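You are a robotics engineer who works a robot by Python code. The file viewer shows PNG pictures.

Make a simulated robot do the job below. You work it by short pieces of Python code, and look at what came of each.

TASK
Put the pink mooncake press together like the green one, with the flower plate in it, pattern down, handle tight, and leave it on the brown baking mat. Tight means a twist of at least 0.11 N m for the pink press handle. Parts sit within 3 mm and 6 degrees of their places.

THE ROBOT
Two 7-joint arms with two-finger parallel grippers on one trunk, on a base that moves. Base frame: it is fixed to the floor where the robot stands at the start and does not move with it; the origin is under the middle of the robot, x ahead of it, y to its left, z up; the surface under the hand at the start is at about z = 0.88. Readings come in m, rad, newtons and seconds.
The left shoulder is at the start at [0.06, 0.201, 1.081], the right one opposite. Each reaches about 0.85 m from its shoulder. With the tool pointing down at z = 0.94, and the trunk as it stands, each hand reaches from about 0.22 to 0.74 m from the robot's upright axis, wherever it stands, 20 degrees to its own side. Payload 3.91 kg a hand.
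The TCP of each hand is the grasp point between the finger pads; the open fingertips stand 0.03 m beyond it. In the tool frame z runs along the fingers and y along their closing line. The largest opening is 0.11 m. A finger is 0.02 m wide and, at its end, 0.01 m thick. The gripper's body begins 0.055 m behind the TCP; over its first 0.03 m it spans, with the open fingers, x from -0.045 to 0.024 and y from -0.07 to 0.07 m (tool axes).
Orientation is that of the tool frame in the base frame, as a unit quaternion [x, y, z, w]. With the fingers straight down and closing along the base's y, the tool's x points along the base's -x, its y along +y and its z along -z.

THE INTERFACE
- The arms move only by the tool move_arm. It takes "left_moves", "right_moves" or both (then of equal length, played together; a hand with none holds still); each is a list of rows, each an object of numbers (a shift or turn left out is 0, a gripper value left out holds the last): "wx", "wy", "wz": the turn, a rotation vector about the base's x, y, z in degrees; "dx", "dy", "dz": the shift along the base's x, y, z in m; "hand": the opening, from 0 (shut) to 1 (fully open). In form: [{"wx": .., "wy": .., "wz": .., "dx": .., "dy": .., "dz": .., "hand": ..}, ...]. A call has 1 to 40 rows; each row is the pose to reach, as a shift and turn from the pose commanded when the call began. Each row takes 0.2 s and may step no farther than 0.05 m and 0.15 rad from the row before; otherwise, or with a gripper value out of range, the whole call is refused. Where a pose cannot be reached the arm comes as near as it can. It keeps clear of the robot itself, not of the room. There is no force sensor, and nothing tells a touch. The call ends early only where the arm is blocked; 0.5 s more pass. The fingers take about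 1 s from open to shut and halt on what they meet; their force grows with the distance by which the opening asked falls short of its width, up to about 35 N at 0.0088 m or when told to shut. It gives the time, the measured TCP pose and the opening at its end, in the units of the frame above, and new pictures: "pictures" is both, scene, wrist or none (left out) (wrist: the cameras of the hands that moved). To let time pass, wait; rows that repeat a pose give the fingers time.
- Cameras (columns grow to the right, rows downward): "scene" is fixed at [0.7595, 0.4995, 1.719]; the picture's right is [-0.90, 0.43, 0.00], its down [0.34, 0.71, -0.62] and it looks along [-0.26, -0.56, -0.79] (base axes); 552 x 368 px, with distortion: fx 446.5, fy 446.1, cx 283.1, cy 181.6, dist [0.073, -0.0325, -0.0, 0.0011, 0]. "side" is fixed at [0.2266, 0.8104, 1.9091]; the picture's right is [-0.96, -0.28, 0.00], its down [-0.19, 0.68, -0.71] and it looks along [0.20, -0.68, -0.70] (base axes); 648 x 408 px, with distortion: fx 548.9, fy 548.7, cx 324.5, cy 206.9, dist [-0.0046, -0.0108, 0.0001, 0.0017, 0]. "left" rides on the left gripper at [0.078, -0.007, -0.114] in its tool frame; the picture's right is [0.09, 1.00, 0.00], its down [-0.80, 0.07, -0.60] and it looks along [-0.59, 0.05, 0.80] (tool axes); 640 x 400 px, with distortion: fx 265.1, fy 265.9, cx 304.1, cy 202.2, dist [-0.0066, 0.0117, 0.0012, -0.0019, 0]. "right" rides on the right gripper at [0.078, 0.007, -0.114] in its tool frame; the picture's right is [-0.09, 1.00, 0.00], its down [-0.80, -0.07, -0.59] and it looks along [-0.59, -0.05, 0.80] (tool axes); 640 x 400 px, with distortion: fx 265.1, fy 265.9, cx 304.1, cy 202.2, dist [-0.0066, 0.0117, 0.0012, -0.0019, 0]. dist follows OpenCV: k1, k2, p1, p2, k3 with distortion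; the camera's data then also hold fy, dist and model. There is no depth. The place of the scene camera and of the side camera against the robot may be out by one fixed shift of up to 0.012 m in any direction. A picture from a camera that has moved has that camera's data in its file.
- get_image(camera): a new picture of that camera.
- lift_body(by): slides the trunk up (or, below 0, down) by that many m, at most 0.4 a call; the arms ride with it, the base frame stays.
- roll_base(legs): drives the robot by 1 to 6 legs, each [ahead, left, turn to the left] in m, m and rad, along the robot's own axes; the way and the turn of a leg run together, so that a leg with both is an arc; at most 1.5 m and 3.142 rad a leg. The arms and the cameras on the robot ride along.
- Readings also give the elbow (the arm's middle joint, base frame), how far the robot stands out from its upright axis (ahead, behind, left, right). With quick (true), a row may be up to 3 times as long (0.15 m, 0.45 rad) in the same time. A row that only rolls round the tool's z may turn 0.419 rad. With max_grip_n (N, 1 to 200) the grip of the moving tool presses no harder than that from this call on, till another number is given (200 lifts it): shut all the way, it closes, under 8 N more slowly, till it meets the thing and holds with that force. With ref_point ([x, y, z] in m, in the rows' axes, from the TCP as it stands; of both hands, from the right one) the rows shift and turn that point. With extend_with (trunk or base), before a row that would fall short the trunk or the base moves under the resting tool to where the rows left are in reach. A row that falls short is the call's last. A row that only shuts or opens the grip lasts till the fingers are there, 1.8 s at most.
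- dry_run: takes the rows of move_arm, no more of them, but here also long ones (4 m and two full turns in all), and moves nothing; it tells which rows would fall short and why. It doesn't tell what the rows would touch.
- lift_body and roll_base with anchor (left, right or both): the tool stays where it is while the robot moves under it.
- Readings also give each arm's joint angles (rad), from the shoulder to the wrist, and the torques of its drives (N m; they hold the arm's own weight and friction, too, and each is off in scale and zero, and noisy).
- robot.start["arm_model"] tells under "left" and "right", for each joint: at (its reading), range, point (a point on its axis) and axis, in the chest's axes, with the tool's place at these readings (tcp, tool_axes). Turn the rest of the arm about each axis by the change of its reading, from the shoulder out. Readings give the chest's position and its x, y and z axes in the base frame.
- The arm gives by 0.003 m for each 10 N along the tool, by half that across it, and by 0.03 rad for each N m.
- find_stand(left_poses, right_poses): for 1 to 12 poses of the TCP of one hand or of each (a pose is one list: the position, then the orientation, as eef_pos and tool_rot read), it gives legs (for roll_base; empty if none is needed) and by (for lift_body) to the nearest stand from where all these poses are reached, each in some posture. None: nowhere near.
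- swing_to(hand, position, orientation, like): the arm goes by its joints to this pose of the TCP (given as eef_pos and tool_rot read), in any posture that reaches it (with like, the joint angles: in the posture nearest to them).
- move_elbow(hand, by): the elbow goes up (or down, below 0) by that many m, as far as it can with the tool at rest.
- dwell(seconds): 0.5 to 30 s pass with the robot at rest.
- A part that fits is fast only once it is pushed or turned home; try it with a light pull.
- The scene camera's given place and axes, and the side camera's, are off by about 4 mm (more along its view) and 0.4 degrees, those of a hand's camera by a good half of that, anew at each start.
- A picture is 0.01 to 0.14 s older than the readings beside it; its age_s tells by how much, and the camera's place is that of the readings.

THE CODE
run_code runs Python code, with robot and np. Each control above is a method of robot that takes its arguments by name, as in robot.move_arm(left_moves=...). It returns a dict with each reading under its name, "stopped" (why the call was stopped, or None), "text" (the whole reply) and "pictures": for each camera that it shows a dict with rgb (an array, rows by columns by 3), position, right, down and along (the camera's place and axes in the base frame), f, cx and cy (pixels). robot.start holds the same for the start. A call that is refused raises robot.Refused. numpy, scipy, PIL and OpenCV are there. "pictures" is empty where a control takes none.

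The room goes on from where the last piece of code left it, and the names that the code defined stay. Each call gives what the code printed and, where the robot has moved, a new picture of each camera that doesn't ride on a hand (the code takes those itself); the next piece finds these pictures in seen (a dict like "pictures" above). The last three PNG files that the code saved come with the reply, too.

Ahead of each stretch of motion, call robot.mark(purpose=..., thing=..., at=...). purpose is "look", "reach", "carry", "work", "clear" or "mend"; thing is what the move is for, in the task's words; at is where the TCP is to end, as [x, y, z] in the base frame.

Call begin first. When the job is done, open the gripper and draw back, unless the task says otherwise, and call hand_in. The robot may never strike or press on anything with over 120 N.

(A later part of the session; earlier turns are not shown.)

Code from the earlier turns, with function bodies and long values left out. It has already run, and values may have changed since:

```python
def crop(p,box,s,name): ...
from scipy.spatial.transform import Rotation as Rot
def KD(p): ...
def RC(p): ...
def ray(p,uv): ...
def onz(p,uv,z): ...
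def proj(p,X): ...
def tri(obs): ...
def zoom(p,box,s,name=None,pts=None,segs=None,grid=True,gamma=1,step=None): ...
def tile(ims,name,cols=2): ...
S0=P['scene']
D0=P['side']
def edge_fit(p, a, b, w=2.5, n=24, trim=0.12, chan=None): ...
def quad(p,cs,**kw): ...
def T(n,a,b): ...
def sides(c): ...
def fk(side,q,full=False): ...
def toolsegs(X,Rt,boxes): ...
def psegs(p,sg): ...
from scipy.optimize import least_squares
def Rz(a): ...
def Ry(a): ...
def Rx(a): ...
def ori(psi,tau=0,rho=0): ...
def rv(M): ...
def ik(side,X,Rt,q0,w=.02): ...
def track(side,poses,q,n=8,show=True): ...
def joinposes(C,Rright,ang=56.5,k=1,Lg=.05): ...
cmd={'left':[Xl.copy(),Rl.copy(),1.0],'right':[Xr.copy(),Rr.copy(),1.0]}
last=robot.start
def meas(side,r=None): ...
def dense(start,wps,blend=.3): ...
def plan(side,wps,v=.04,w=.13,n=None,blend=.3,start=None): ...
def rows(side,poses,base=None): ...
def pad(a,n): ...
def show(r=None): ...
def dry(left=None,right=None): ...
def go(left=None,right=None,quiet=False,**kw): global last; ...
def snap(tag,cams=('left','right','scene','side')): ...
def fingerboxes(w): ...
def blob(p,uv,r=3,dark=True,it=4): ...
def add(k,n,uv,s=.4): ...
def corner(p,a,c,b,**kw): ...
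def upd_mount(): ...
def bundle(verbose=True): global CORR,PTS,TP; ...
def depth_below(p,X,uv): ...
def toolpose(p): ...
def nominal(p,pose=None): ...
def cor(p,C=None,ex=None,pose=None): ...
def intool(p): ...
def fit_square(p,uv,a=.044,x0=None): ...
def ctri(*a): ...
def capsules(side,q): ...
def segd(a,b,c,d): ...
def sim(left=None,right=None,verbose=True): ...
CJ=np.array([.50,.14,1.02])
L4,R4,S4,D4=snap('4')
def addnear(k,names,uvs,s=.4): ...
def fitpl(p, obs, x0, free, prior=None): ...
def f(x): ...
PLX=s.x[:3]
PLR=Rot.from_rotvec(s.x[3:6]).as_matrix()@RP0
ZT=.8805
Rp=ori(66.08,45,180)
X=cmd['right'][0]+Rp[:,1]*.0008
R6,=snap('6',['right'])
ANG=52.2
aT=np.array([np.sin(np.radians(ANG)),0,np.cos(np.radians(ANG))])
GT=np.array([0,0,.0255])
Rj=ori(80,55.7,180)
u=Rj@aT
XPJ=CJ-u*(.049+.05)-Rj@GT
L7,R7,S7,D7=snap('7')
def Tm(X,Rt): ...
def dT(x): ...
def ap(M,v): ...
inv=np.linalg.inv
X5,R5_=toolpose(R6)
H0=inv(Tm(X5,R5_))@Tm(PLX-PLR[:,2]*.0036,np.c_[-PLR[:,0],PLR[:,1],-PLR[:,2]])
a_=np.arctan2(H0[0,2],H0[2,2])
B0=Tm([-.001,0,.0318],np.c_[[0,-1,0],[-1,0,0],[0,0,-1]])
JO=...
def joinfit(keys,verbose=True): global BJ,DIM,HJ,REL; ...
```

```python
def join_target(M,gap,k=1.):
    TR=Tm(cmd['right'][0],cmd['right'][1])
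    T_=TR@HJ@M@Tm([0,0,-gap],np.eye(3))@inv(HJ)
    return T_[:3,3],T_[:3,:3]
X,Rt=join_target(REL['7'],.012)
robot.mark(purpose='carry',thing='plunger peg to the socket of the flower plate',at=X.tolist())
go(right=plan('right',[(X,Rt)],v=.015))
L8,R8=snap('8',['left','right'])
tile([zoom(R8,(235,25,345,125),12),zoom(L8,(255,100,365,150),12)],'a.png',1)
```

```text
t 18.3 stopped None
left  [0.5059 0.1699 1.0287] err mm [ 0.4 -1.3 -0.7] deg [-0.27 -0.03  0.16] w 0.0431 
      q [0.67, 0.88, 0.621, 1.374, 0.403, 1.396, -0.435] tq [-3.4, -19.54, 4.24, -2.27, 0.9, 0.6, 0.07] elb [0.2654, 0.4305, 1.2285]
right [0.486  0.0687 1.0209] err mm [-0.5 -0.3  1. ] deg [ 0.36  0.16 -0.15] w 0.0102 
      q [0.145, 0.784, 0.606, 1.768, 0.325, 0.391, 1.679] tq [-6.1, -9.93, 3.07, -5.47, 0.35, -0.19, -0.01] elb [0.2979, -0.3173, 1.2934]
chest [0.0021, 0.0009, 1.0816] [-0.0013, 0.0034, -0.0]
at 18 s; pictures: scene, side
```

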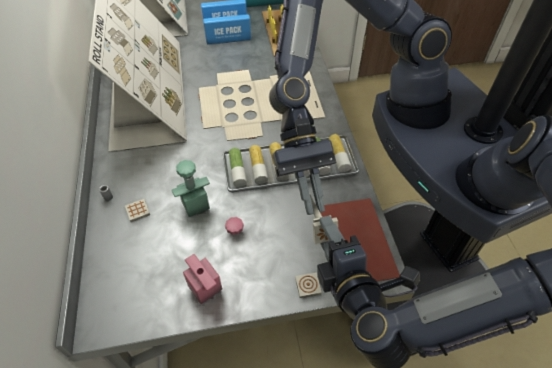

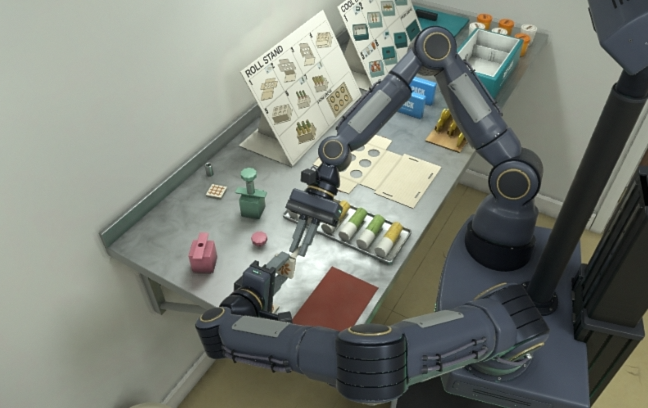

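View /workdir/runs/start0/a.png

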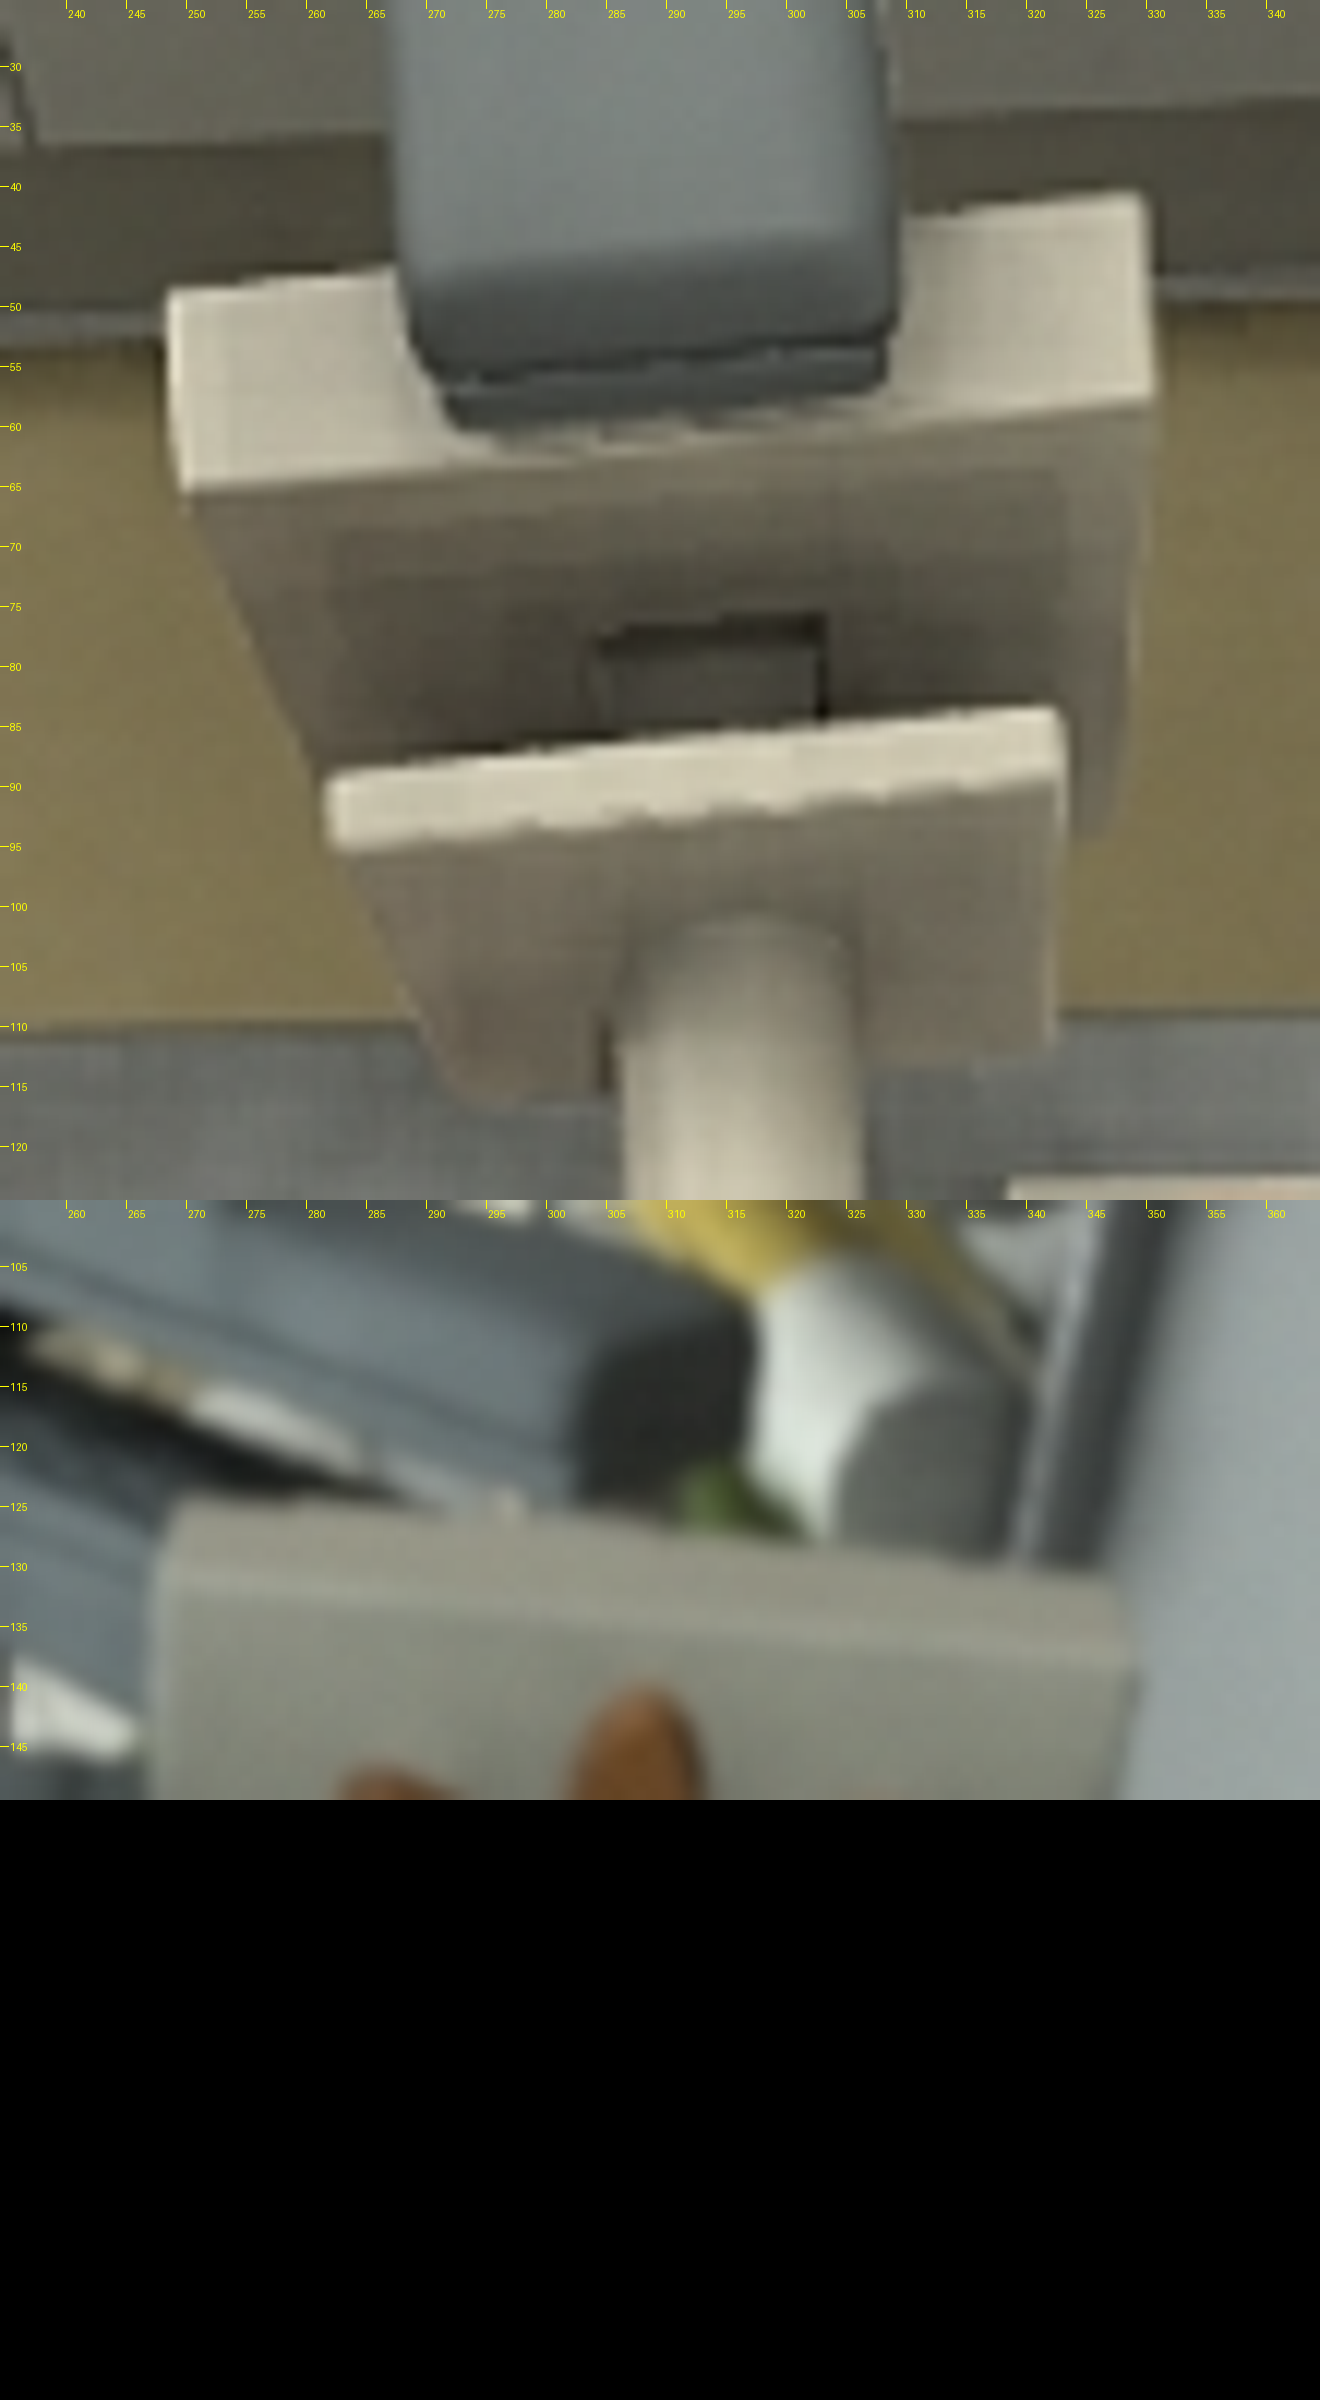

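```python
JO['8']=dict(R=R8,L=L8,obs=[
 ('R','h',(1,-1,0),(261.6,89.0)),('R','h',(1,1,0),(322.8,83.1)),('R','h',(1,-1,-1),(262,95.7)),('R','h',(1,1,-1),(323.3,89.2)),('R','h',(-1,-1,-1),(272,116.7)),('R','h',(-1,1,-1),(322.2,112.5)),
 ('R','b',(1,-1,1),(248.3,48.3)),('R','b',(1,1,1),(330,40.2)),('R','b',(1,-1,0),(249.4,65.6)),('R','b',(1,1,0),(330.7,57.7)),('R','b',(-1,1,0),(327.2,94)),('R','s',(1,1,0),(303.6,75.3)),
 ('L','b',(1,-1,1),(268.2,131.4)),('L','b',(-1,-1,1),(349.6,137.8)),('L','b',(1,1,1),(267.3,198.7)),('L','b',(-1,1,1),(336.5,203.6)),('L','b',(1,-1,0),(269.3,124.3)),('L','b',(-1,-1,0),(347.3,131))])
upd_mount();joinfit(['7','8'])
ims=[]
for k in'78':
    # left camera placed by the fitted relative pose
    TL=HJ@REL[k]@inv(BJ);cm=cor(JO[k]['L'],pose=(TL[:3,3],TL[:3,:3]))
    ims.append(zoom(JO[k]['L'],(270,75,340,135),10,segs=psegs(cm,toolsegs(np.zeros(3),np.eye(3),[((-.0093,-.016,.0),(.0093,-.006,.0296))])),gamma=.7))
tile(ims,'b.png')
```

```text
dims [33.6414  3.6508 43.654   9.52   13.1586 10.2567] cost 29.8 dH [-0.0003 -0.0001 -0.0005  0.0051 -0.0041  0.0046] dB [ 0.     -0.0011  0.001   0.0049 -0.0022  0.0043] [('7', 'L', 'b', (1, -1, 1), [-0.7, -0.4]), ('7', 'L', 'p', (1, -1, 0), [0.6, -0.7]), ('7', 'L', 'p', (-1, -1, 0), [-0.6, -0.7])]
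7 plate in plunger frame mm [ 0.95 -0.78 57.37] deg [-0.27 -0.93  0.08] sd [0.39 0.26 0.31]
8 plate in plunger frame mm [-0.8  0.2 11. ] deg [-0.09 -0.45 -0.1 ] sd [0.58 0.14 0.32]
at 18 s; pictures: b.png
```

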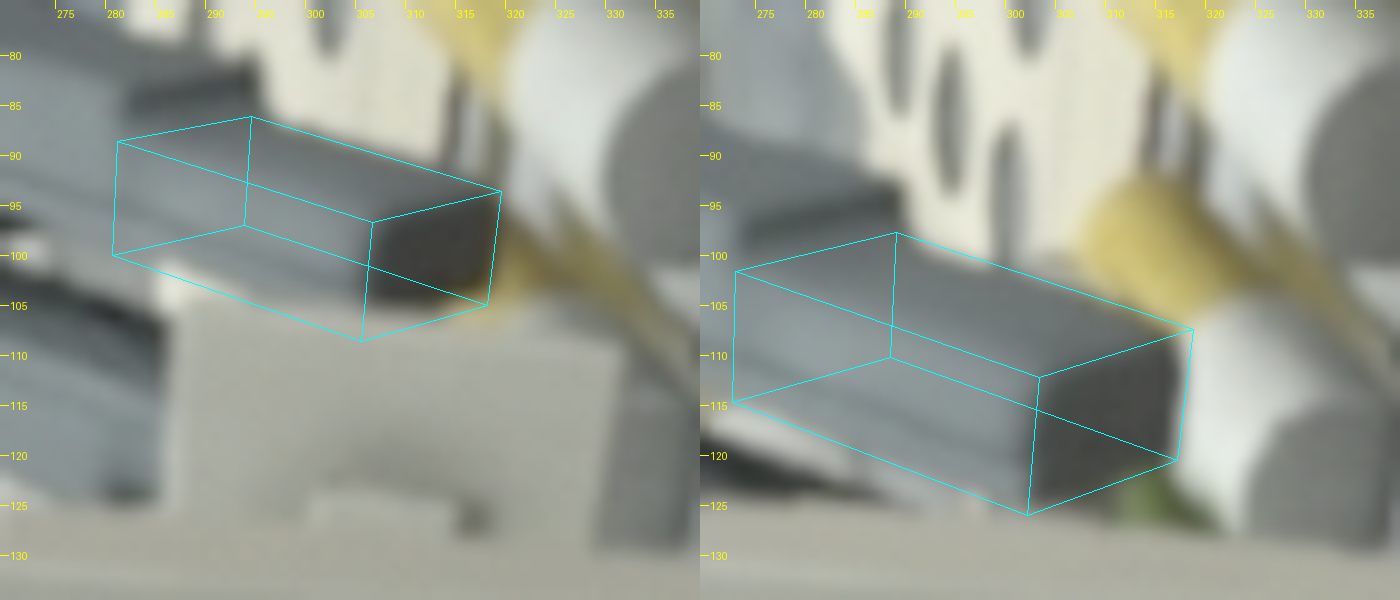

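```python
M=REL['8'].copy();M[0,3]=-.0009
X1,Rt=join_target(M,.009);X2,_=join_target(M,0.)
robot.mark(purpose='work',thing='press plunger peg into the flower plate',at=X2.tolist())
go(right=[(X1,Rt,0.)]+plan('right',[(X2,Rt)],v=.002,start=(X1,Rt,0.)))
L9,R9=snap('9',['left','right'])
uJ=Rt@HJ[:3,2]
print('left moved',(toolpose(L9)[0]-toolpose(L8)[0])*1e3,'right err',(toolpose(R9)[0]-X2)*1e3)
tile([zoom(R9,(235,45,345,125),12),zoom(L9,(250,105,365,215),8)],'a.png',1)
```

```text
t 20.1 stopped None
left  [0.506  0.1704 1.0286] err mm [ 0.5 -0.8 -0.8] deg [-0.01  0.04  0.08] w 0.0431 
      q [0.67, 0.88, 0.621, 1.372, 0.403, 1.396, -0.435] tq [-3.84, -19.69, 4.77, -2.12, 1.07, 0.77, 0.08] elb [0.2654, 0.4305, 1.2285]
right [0.4877 0.0795 1.022 ] err mm [-0.7 -0.1 -0.6] deg [ 0.21 -0.01  0.04] w 0.0102 
      q [0.096, 0.785, 0.578, 1.749, 0.319, 0.387, 1.707] tq [-7.79, -9.55, 3.22, -6.06, 0.41, -0.23, -0.01] elb [0.2967, -0.3018, 1.3002]
chest [0.0021, 0.0008, 1.0816] [-0.0013, 0.0034, -0.0]
left moved [ 0.0656  0.5426 -0.2781] right err [-1.1471  0.277  -0.4642]
at 20 s; pictures: scene, side, a.png
```

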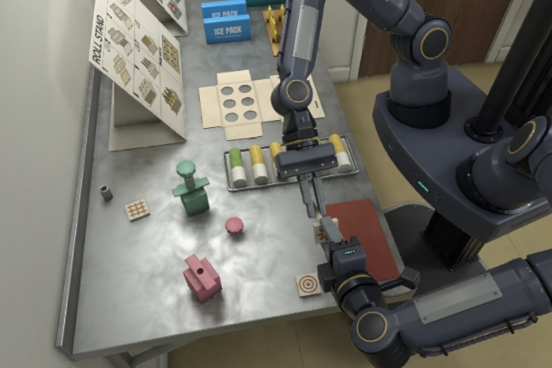

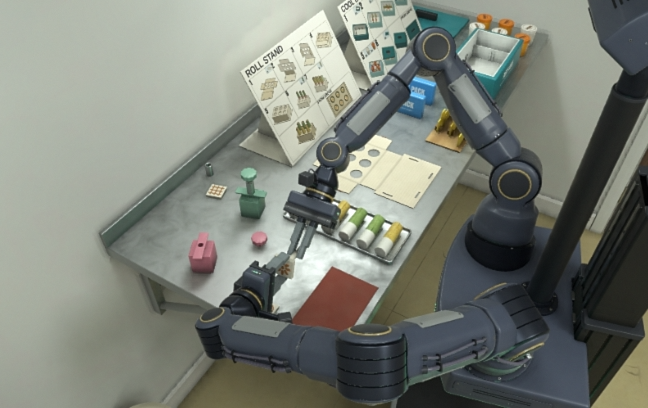

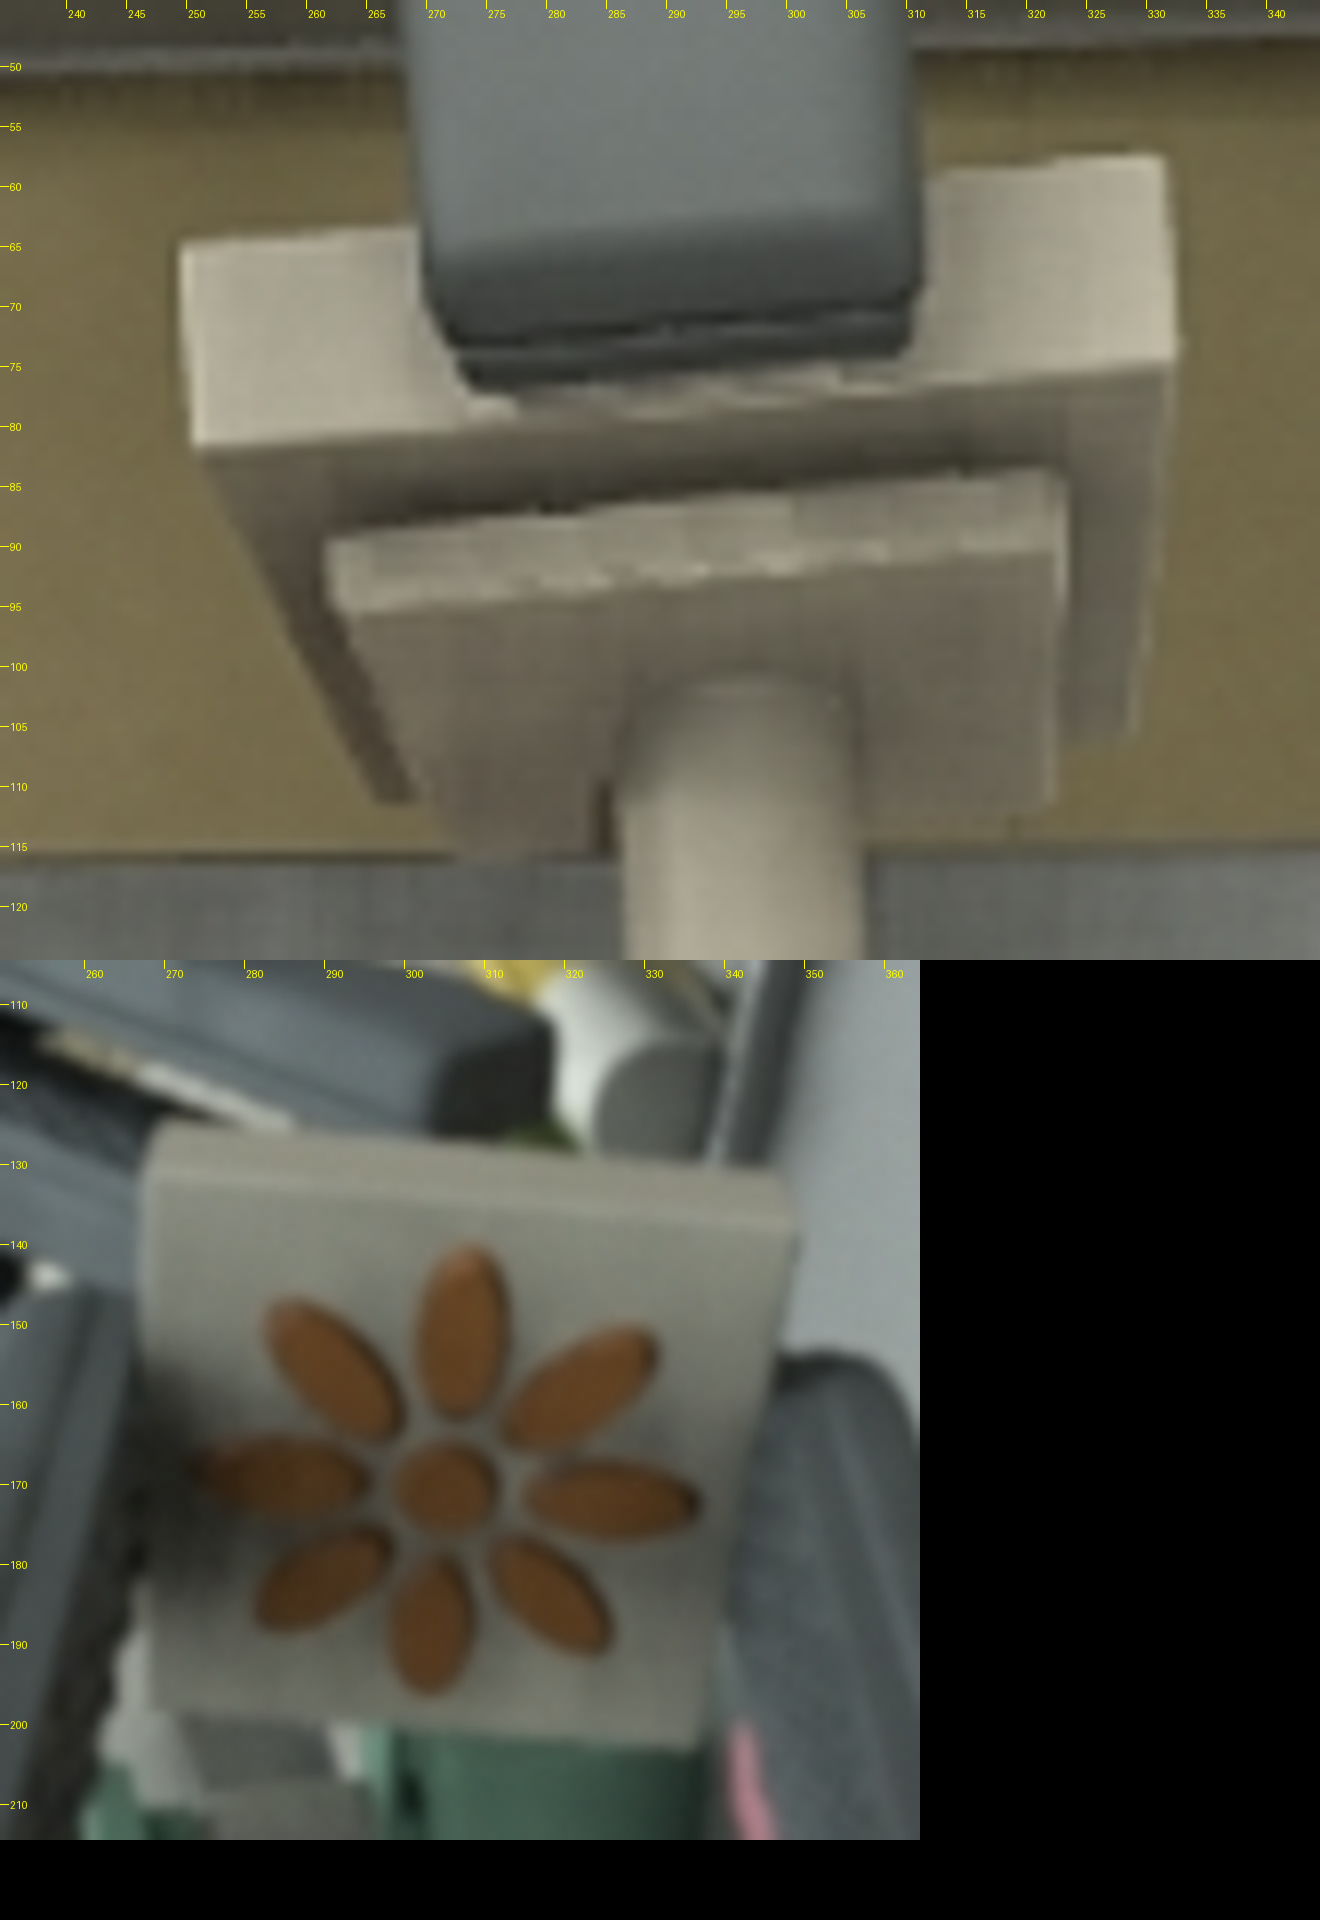

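```python
HOBS=[o for o in JO['8']['obs'] if o[0]=='L' or o[1]=='h']
JO['9']=dict(R=R9,L=L9,obs=HOBS+[('R','b',(1,-1,1),(249.3,64.6)),('R','b',(1,1,1),(331.5,57.1)),('R','b',(1,-1,0),(250.5,81.8)),('R','b',(1,1,0),(332.6,74.3)),('R','b',(-1,1,0),(329,106.2)),('R','b',(-1,-1,0),(265.8,111.7))])
joinfit(['7','8','9'])
X3=X2+uJ*.004
go(right=plan('right',[(X3,Rt)],v=.0013))
L10,R10=snap('10',['left','right'])
print('left moved',(toolpose(L10)[0]-toolpose(L8)[0])*1e3,'right err',(toolpose(R10)[0]-X3)*1e3)
tile([zoom(R10,(235,45,345,125),12),zoom(L10,(250,105,365,215),8)],'a.png',1)
```

```text
dims [33.7073  3.6224 43.6558  9.4239 13.1643 10.2829] cost 38.3 dH [-0.0004 -0.0001 -0.0005  0.0061 -0.0043  0.0046] dB [ 0.     -0.0012  0.0012  0.0044 -0.0026  0.004 ] [('7', 'L', 'b', (1, -1, 1), [-0.7, -0.5]), ('7', 'L', 'p', (-1, -1, 0), [-0.6, -0.7])]
7 plate in plunger frame mm [ 1.   -0.77 57.42] deg [-0.36 -0.92  0.05] sd [0.36 0.23 0.29]
8 plate in plunger frame mm [-0.71  0.18 11.05] deg [-0.19 -0.43 -0.13] sd [0.57 0.13 0.31]
9 plate in plunger frame mm [0.44 0.31 1.71] deg [-0.31  0.34  0.08] sd [0.57 0.11 0.29]
t 21.6 stopped None
left  [0.5049 0.1737 1.0296] err mm [-0.6  2.5  0.2] deg [-0.42  0.08  0.09] w 0.0431 
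      q [0.674, 0.881, 0.623, 1.367, 0.405, 1.403, -0.435] tq [-4.76, -19.04, 4.91, -1.1, 0.88, 0.48, 0.04] elb [0.266, 0.4284, 1.2269]
right [0.4906 0.0822 1.0228] err mm [ 1.6 -1.2 -0.9] deg [ 0.14 -0.01  0.22] w 0.0102 
      q [0.087, 0.787, 0.574, 1.742, 0.321, 0.389, 1.71] tq [-9.54, -9.94, 4.13, -6.72, 0.53, -0.2, 0.04] elb [0.2979, -0.3061, 1.2992]
chest [0.0021, 0.0008, 1.0816] [-0.0013, 0.0034, -0.0]
left moved [-0.5371  2.6091  0.5427] right err [-0.0234 -2.0165 -0.1361]
at 22 s; pictures: scene, side, a.png
```

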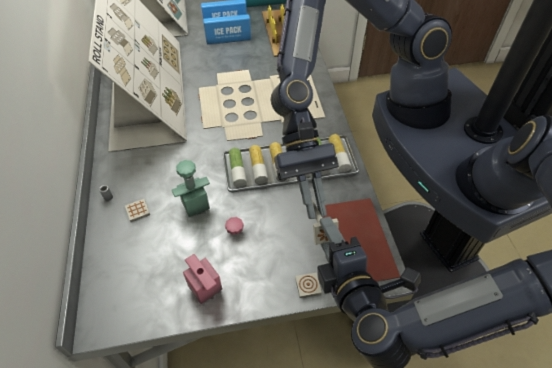

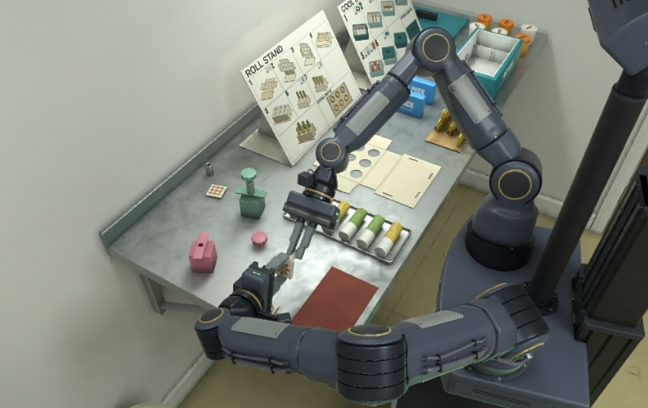

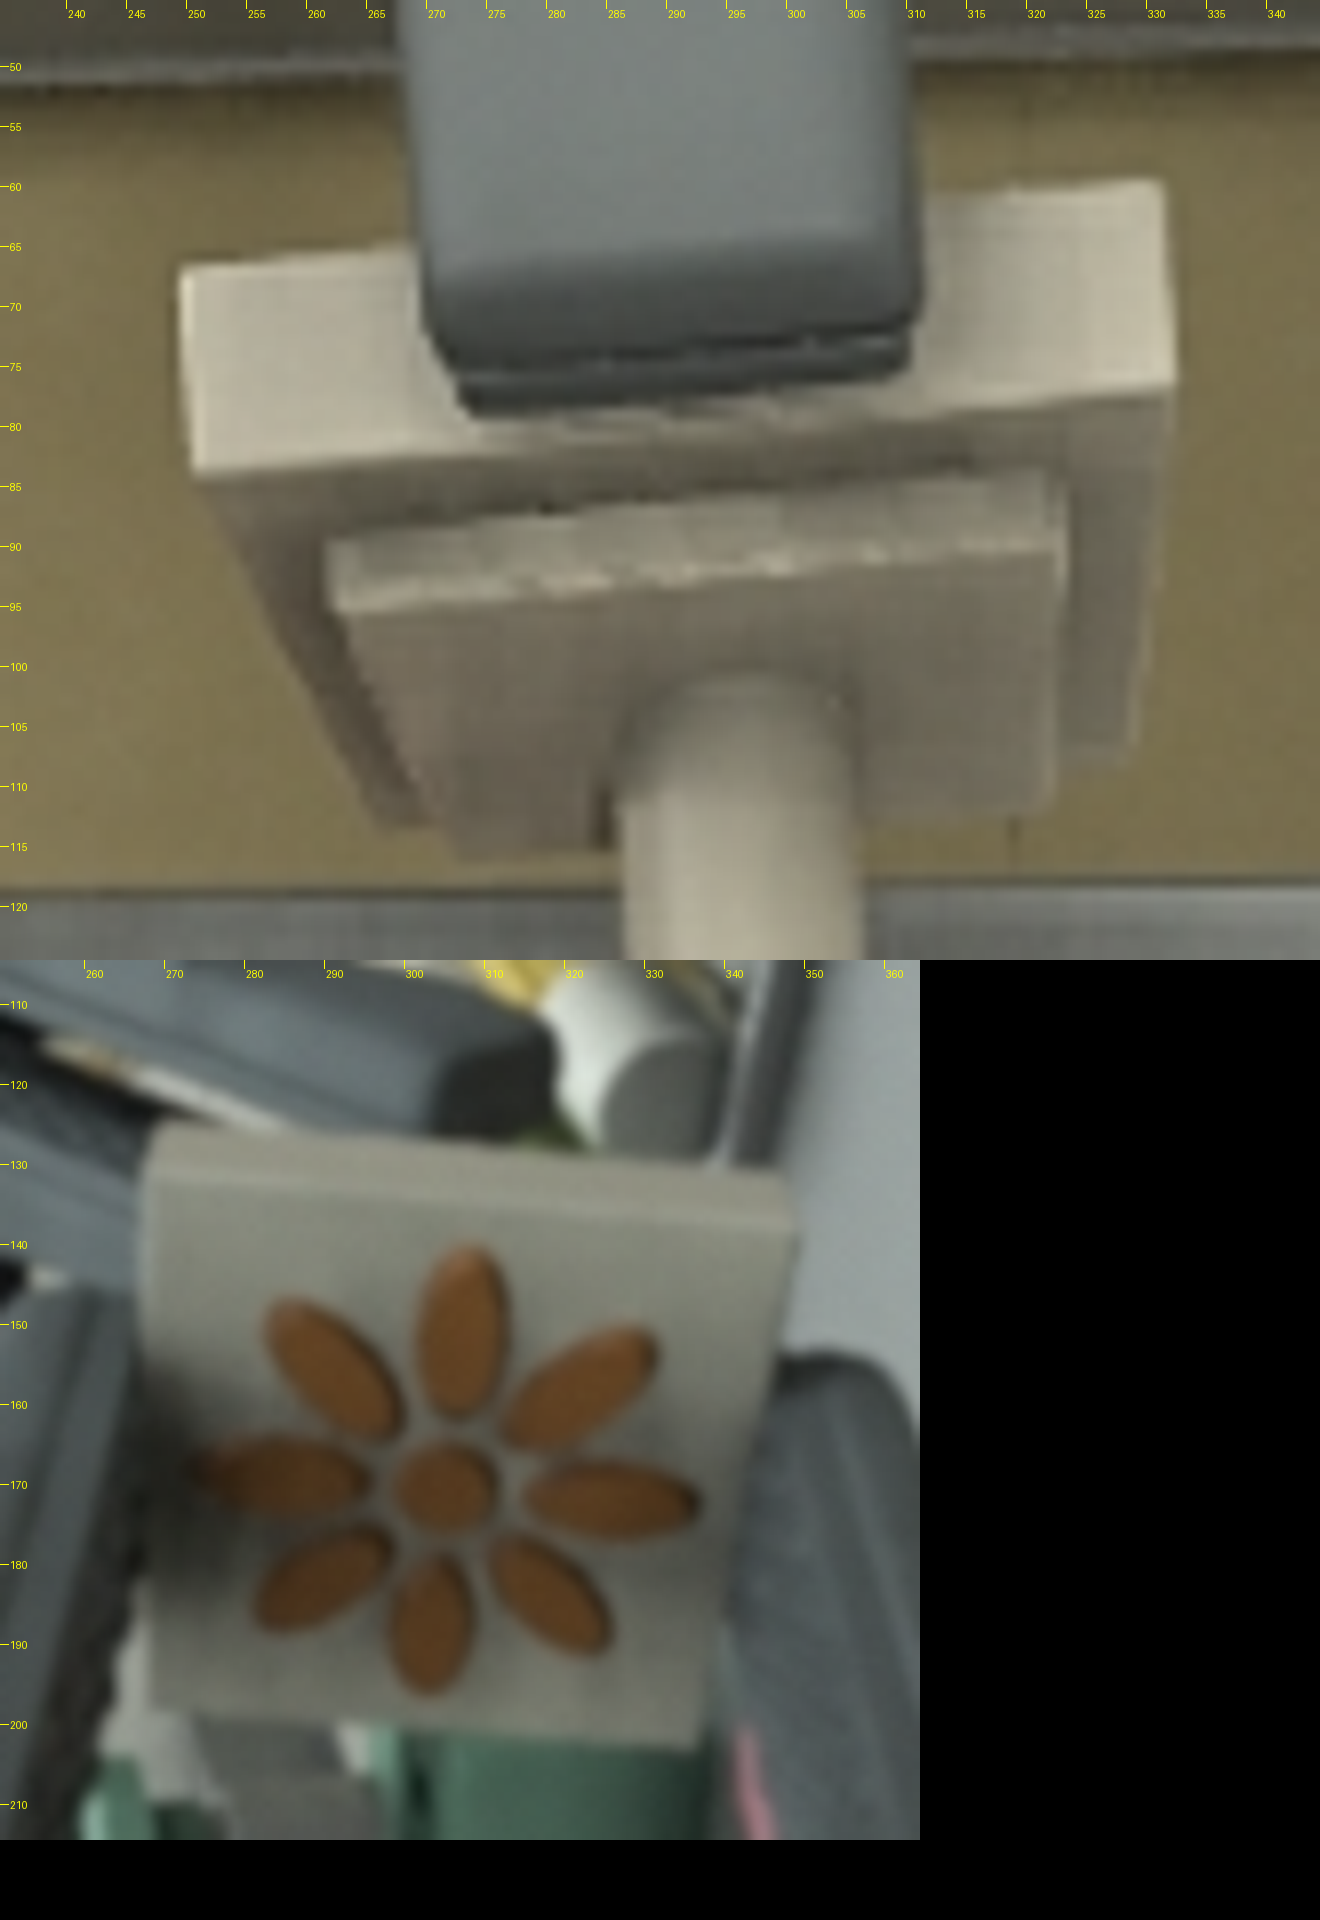

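```python
def plate_edges(p):
    K,D=KD(p);o=[]
    for a,b in[((251,66.3),(267,65)),((313,61),(330,59.3)),((252,83.7),(268,82.3)),((313,78),(331,76.3)),((264,89),(321,83.5))]:
        l=edge_fit(p,a,b,w=3,n=12);u=(a[0]+b[0])/2;x=(u-K[0,2])/K[0,0];o.append(-(l[0]*x+l[2])/l[1]*K[1,1]+K[1,2])
    return np.round(o,2)
X4=X3+uJ*.004
go(right=plan('right',[(X4,Rt)],v=.0014))
L11,R11=snap('11',['left','right'])
print('left moved',(toolpose(L11)[0]-toolpose(L8)[0])*1e3,'right err',(toolpose(R11)[0]-X4)*1e3)
print(plate_edges(R9),plate_edges(R10),plate_edges(R11),sep='\n')
tile([zoom(R11,(235,45,345,125),12)],'a.png',1)
```

```text
t 22.7 stopped None
left  [0.5058 0.1761 1.0301] err mm [0.3 4.9 0.7] deg [-0.51  0.09  0.09] w 0.0431 
      q [0.675, 0.883, 0.621, 1.361, 0.403, 1.41, -0.435] tq [-6.18, -17.77, 5.23, -0.36, 0.86, 0.15, 0.1] elb [0.266, 0.4284, 1.2269]
right [0.4878 0.0833 1.0247] err mm [-1.9 -3.9 -0.1] deg [0.   0.08 0.07] w 0.0102 
      q [0.075, 0.785, 0.565, 1.738, 0.321, 0.389, 1.719] tq [-12.07, -9.97, 5.5, -7.13, 0.8, -0.25, 0.03] elb [0.2959, -0.3009, 1.2985]
chest [0.0021, 0.0009, 1.0816] [-0.0013, 0.0034, -0.0]
left moved [0.2886 5.6094 1.058 ] right err [-0.7788 -3.5125 -0.2451]
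[63.81 57.63 81.01 75.57 85.85]
[65.71 59.82 82.99 77.5  86.  ]
[65.76 59.77 83.1  77.45 86.  ]
at 23 s; pictures: scene, side, a.png
```

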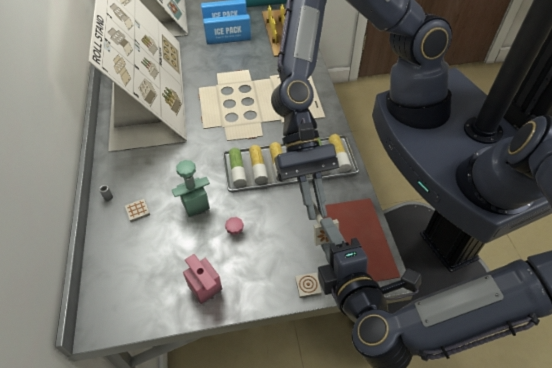

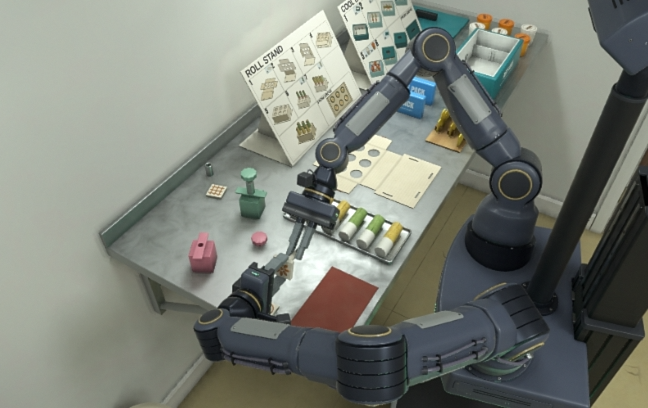

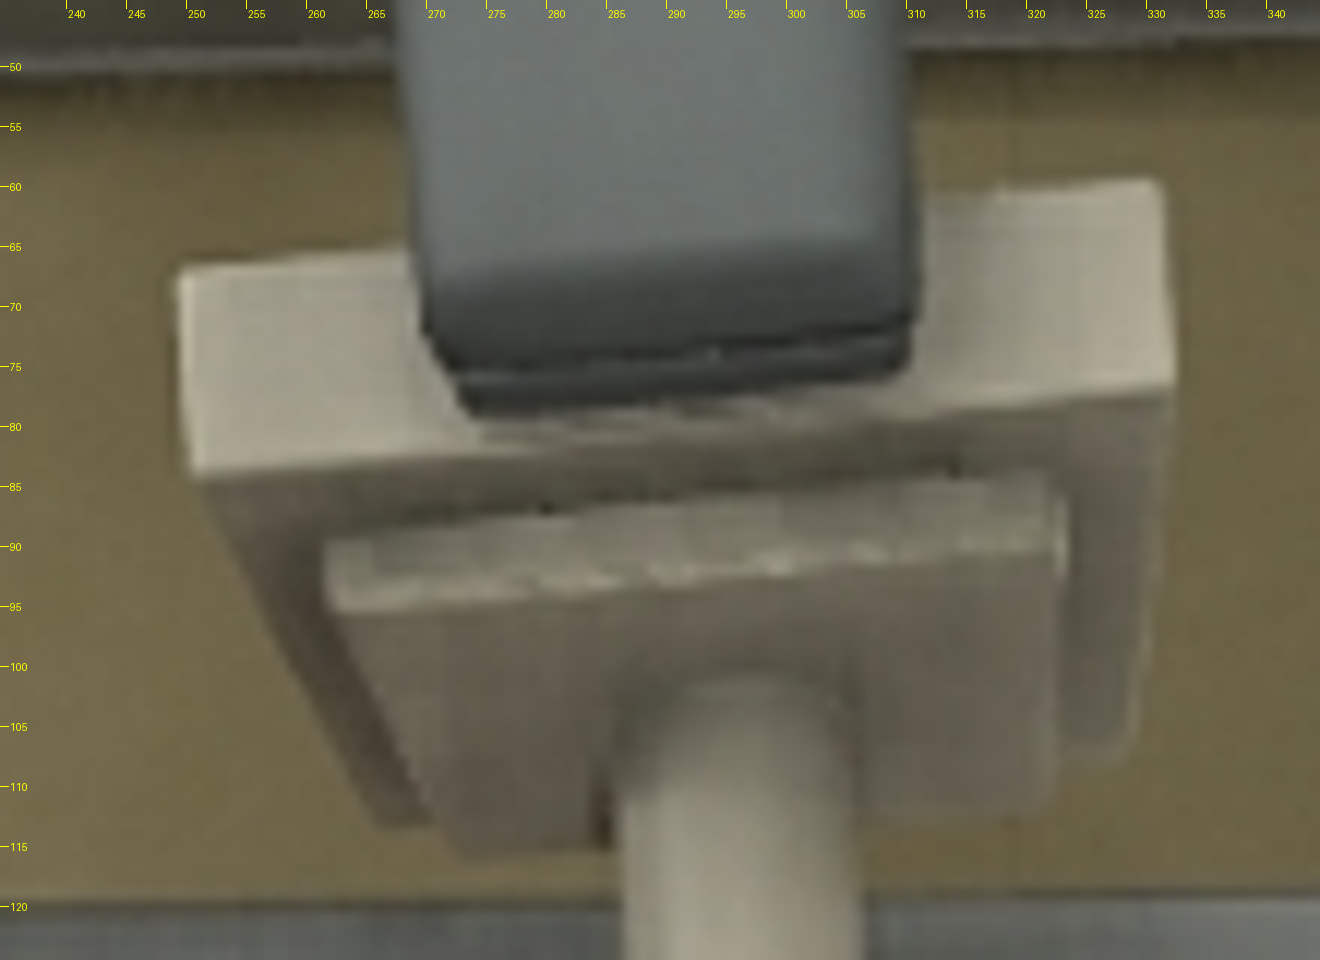

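```python
X5=X2-uJ*.0028
robot.mark(purpose='work',thing='light pull to check the flower plate on the plunger',at=X5.tolist())
go(right=plan('right',[(X5,Rt)],v=.004))
L12,R12=snap('12',['left','right'])
print('left moved',(toolpose(L12)[0]-toolpose(L8)[0])*1e3,'right err',(toolpose(R12)[0]-X5)*1e3)
print(plate_edges(R11),plate_edges(R12),sep='\n')
tile([zoom(R12,(235,45,345,125),12)],'a.png',1)
```

```text
t 24.0 stopped None
left  [0.504  0.169  1.0295] err mm [-1.5 -2.2  0.1] deg [-0.24  0.23  0.11] w 0.0431 
      q [0.67, 0.88, 0.623, 1.377, 0.403, 1.391, -0.435] tq [-2.86, -20.89, 3.94, -2.9, 0.88, 0.68, 0.09] elb [0.2639, 0.4259, 1.2271]
right [0.4871 0.0782 1.0228] err mm [-0.8  1.2  1. ] deg [ 0.25 -0.05  0.11] w 0.0102 
      q [0.101, 0.784, 0.581, 1.752, 0.326, 0.387, 1.698] tq [-4.38, -9.63, 2.34, -5.12, 0.14, -0.04, -0.11] elb [0.2951, -0.3039, 1.2974]
chest [0.0021, 0.0008, 1.0816] [-0.0013, 0.0034, -0.0]
left moved [-1.8558 -0.7825 -0.0342] right err [-0.3529  0.6137  0.9389]
[65.76 59.77 83.1  77.45 86.  ]
[65.62 59.72 82.95 77.44 85.98]
at 24 s; pictures: scene, side, a.png
```

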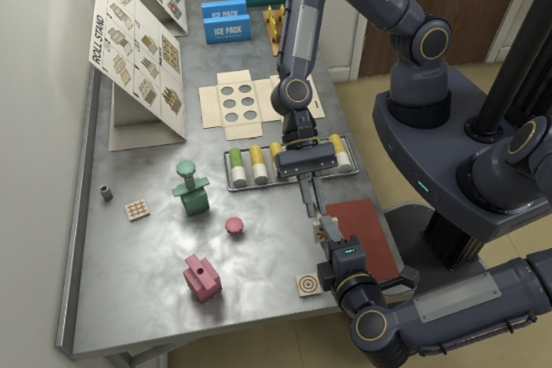

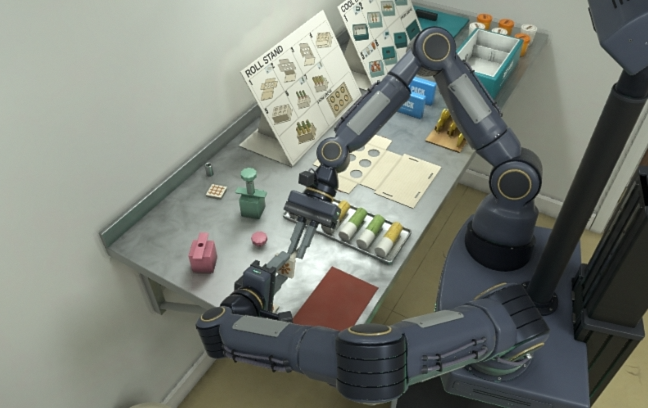

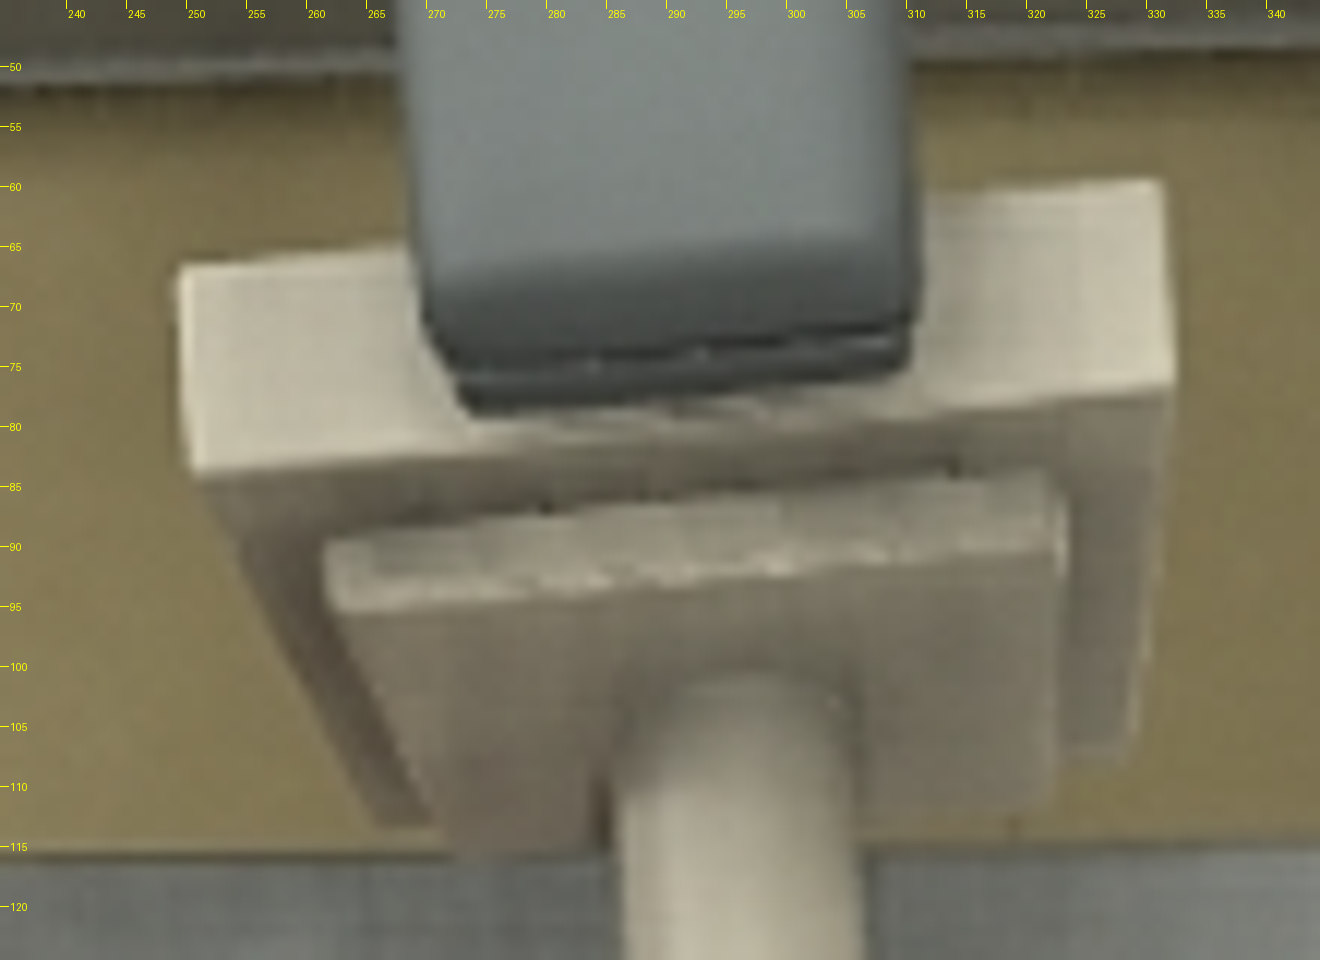

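```python
JO['11']=dict(R=R11,L=L11,obs=HOBS+[('R','b',(1,-1,1),(249.2,66.6)),('R','b',(1,1,1),(331.3,59.2)),('R','b',(1,-1,0),(250.2,84)),('R','b',(1,1,0),(332.4,76.3)),('R','b',(-1,1,0),(328.6,108)),('R','b',(-1,-1,0),(265.7,113.8))])
upd_mount();joinfit(['7','8','9','11'])
# body model: origin at bottom centre, x along the bar
def body_pts(d):
    w,h,bl,bw,bh=d
    o={'hole':[0,0,bh]}
    for sx in(1,-1):
        for sy in(1,-1): o['b',sx,sy]=[sx*w/2,sy*w/2,0];o['t',sx,sy]=[sx*w/2,sy*w/2,h];o['w',sx,sy]=[sx*bl/2,sy*bw/2,bh]
    return o
BO=[(R4,('b',1,1),(401.7,82.3)),(R4,('b',-1,1),(445.5,124.3)),(R4,('t',1,1),(431,24.5)),(R4,('t',-1,1),(491.8,81.3)),(R4,('w',-1,-1),(574.8,44.3)),(R4,('w',-1,1),(544.5,71)),(R4,'hole',(504.3,8.9)),
 (S0,'hole',(199.7,270.6)),(D0,'hole',(200.1,244.4))]
for k,a,b in zip([('w',-1,-1),('w',-1,1),('w',1,1),('w',1,-1)],[(184.1,259.7),(193.7,253.3),(215.9,283),(206.9,289.8)],[(199,231.7),(208.3,232),(201.5,258.5),(192.3,258.2)]): BO+=[(S0,k,a),(D0,k,b)]
for k,a,b in zip([('t',-1,-1),('t',-1,1),('t',1,1),('t',1,-1)],[(182.5,271.5),(205,256.7),(219,275),(196.7,290.7)],[(192.7,239.7),(213.3,240.2),(209.5,256.3),(188,255.5)]): BO+=[(S0,k,a),(D0,k,b)]
def fitbody(BO):
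    def f(x):
        M=Tm([x[0],x[1],x[2]],Rz(x[3]));o=body_pts(x[4:])
        return np.r_[np.concatenate([proj(cor(p),ap(M,o[k]))[0]-uv for p,k,uv in BO])/.5,(x[2]-ZT)/.0005]
    s=least_squares(f,[.7285,.086,ZT,103.7,.05,.06,.079,.021,.071],x_scale=[.001]*3+[1]+[.001]*5,loss='soft_l1');print(s.x,s.fun.round(1));return s.x
BX=fitbody(BO)
PSI=88.
PM=np.array([.408,.120,.882])
HP=HJ@Tm([0,0,.0098],np.eye(3))  # plate's pattern face in the right tool
def right_for_plate(P_,psi):
    h=np.array([np.cos(np.radians(psi)),np.sin(np.radians(psi)),0]);z=np.array([0,0,-1.]);x=-h
    M=Tm(P_,np.c_[x,np.cross(z,x),z])@inv(HP);return M[:3,3],M[:3,:3]
XM,RM=right_for_plate(PM+[0,0,.004],PSI);print(XM,RM,ori(PSI,52,0))
RB=ori(BX[3]-180,72,180);hb=np.array([np.cos(np.radians(BX[3]-180)),np.sin(np.radians(BX[3]-180)),0])
XB=np.array([BX[0],BX[1],ZT+.040])-hb*.010
XL0,RL0_=cmd['left'][:2]
pl=[(XL0,RL0_,.58)]+plan('left',[(XL0-RL0_[:,2]*.06,None,.66),(XB-RB[:,2]*.075,RB,.68)],start=(XL0,RL0_,.58),blend=.4)
Rmid=ori(84,50,90)
if Rmid[0,0]>0: Rmid=ori(84,50,-90)
pr=[tuple(cmd['right'])]*4+plan('right',[((.45,.075,1.02),Rmid),(XM+[0,0,.035],RM),(XM,RM)],blend=.4,w=.14)
print(len(pl),len(pr));sim(pl,pr);dry(pl,pr)
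```

```text
dims [33.7046  3.6036 43.6933  9.4111 13.1567 10.2886] cost 46.5 dH [-0.0003 -0.0001 -0.0005  0.0066 -0.0043  0.0048] dB [ 0.     -0.0011  0.001   0.0046 -0.0035  0.0039] [('7', 'R', 'h', (1, 1, -1), [0.7, 0.4]), ('7', 'R', 'h', (-1, 1, -1), [0.7, -0.4]), ('7', 'L', 'b', (1, -1, 1), [-0.7, -0.5]), ('7', 'L', 'p', (-1, -1, 0), [-0.6, -0.7])]
7 plate in plunger frame mm [ 1.04 -0.72 57.36] deg [-0.38 -0.93  0.07] sd [0.34 0.21 0.28]
8 plate in plunger frame mm [-0.74  0.18 11.04] deg [-0.2  -0.45 -0.11] sd [0.57 0.12 0.31]
9 plate in plunger frame mm [0.36 0.3  1.75] deg [-0.33  0.32  0.09] sd [0.57 0.11 0.29]
11 plate in plunger frame mm [-0.43  0.02  0.98] deg [-0.28  0.07  0.09] sd [0.58 0.11 0.29]
[  0.7288   0.0858   0.8811 102.8396   0.0494   0.059    0.0789   0.0216   0.0694] [-0.5  0.1 -1.5  0.1 -0.6  1.1  0.2 -2.1  0.5  0.   0.4 -0.9 -2.1  3.3 -0.1  0.4  0.2  0.7 -0.6 -1.   0.4  0.6 -0.  -0.7 -0.1  0.8  0.2 -0.3 -0.6 -0.9 -1.9
 -0.1 -1.1 -1.1 -0.4 -0.1  0.1 -0.7 -0.6  0.4  0.3  0.  -0.7  0.6 -0.5 -0.  -1.5 -0.  -0.  -0.2  1.2]
[0.4077 0.1003 0.9547] [[-0.0238 -0.9995  0.0196]
 [-0.6178  0.0301  0.7858]
 [-0.786   0.0066 -0.6182]] [[-0.0215 -0.9994  0.0275]
 [-0.6153  0.0349  0.7875]
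 [-0.788   0.     -0.6157]]
18 30
arm-arm mm [ 41  57  80  80  79  81  86  90  96 106 118 132 148 155 161 169 167 157 154 152 150 149 147 147 147 149 151 155 164 171] {'green': 129, 'easel': 321, 'table': 34} {'left': array([0.35, 1.38, 0.34, 0.48, 0.6 , 1.35, 1.31]), 'right': array([ 0.36,  1.14,  1.  ,  1.93, -1.01,  0.39, -0.44])}
dry 30 right hand would fall short: row 28, 29, 30 (row 28: joint 7 at its end (1 is at the shoulder); short by 0.003 m and 1.047 rad; another posture of the arm reaches the last pose; with extend_with the robot looks for a place from which the rows are in reach)
at 24 s; pictures: scene, side
```

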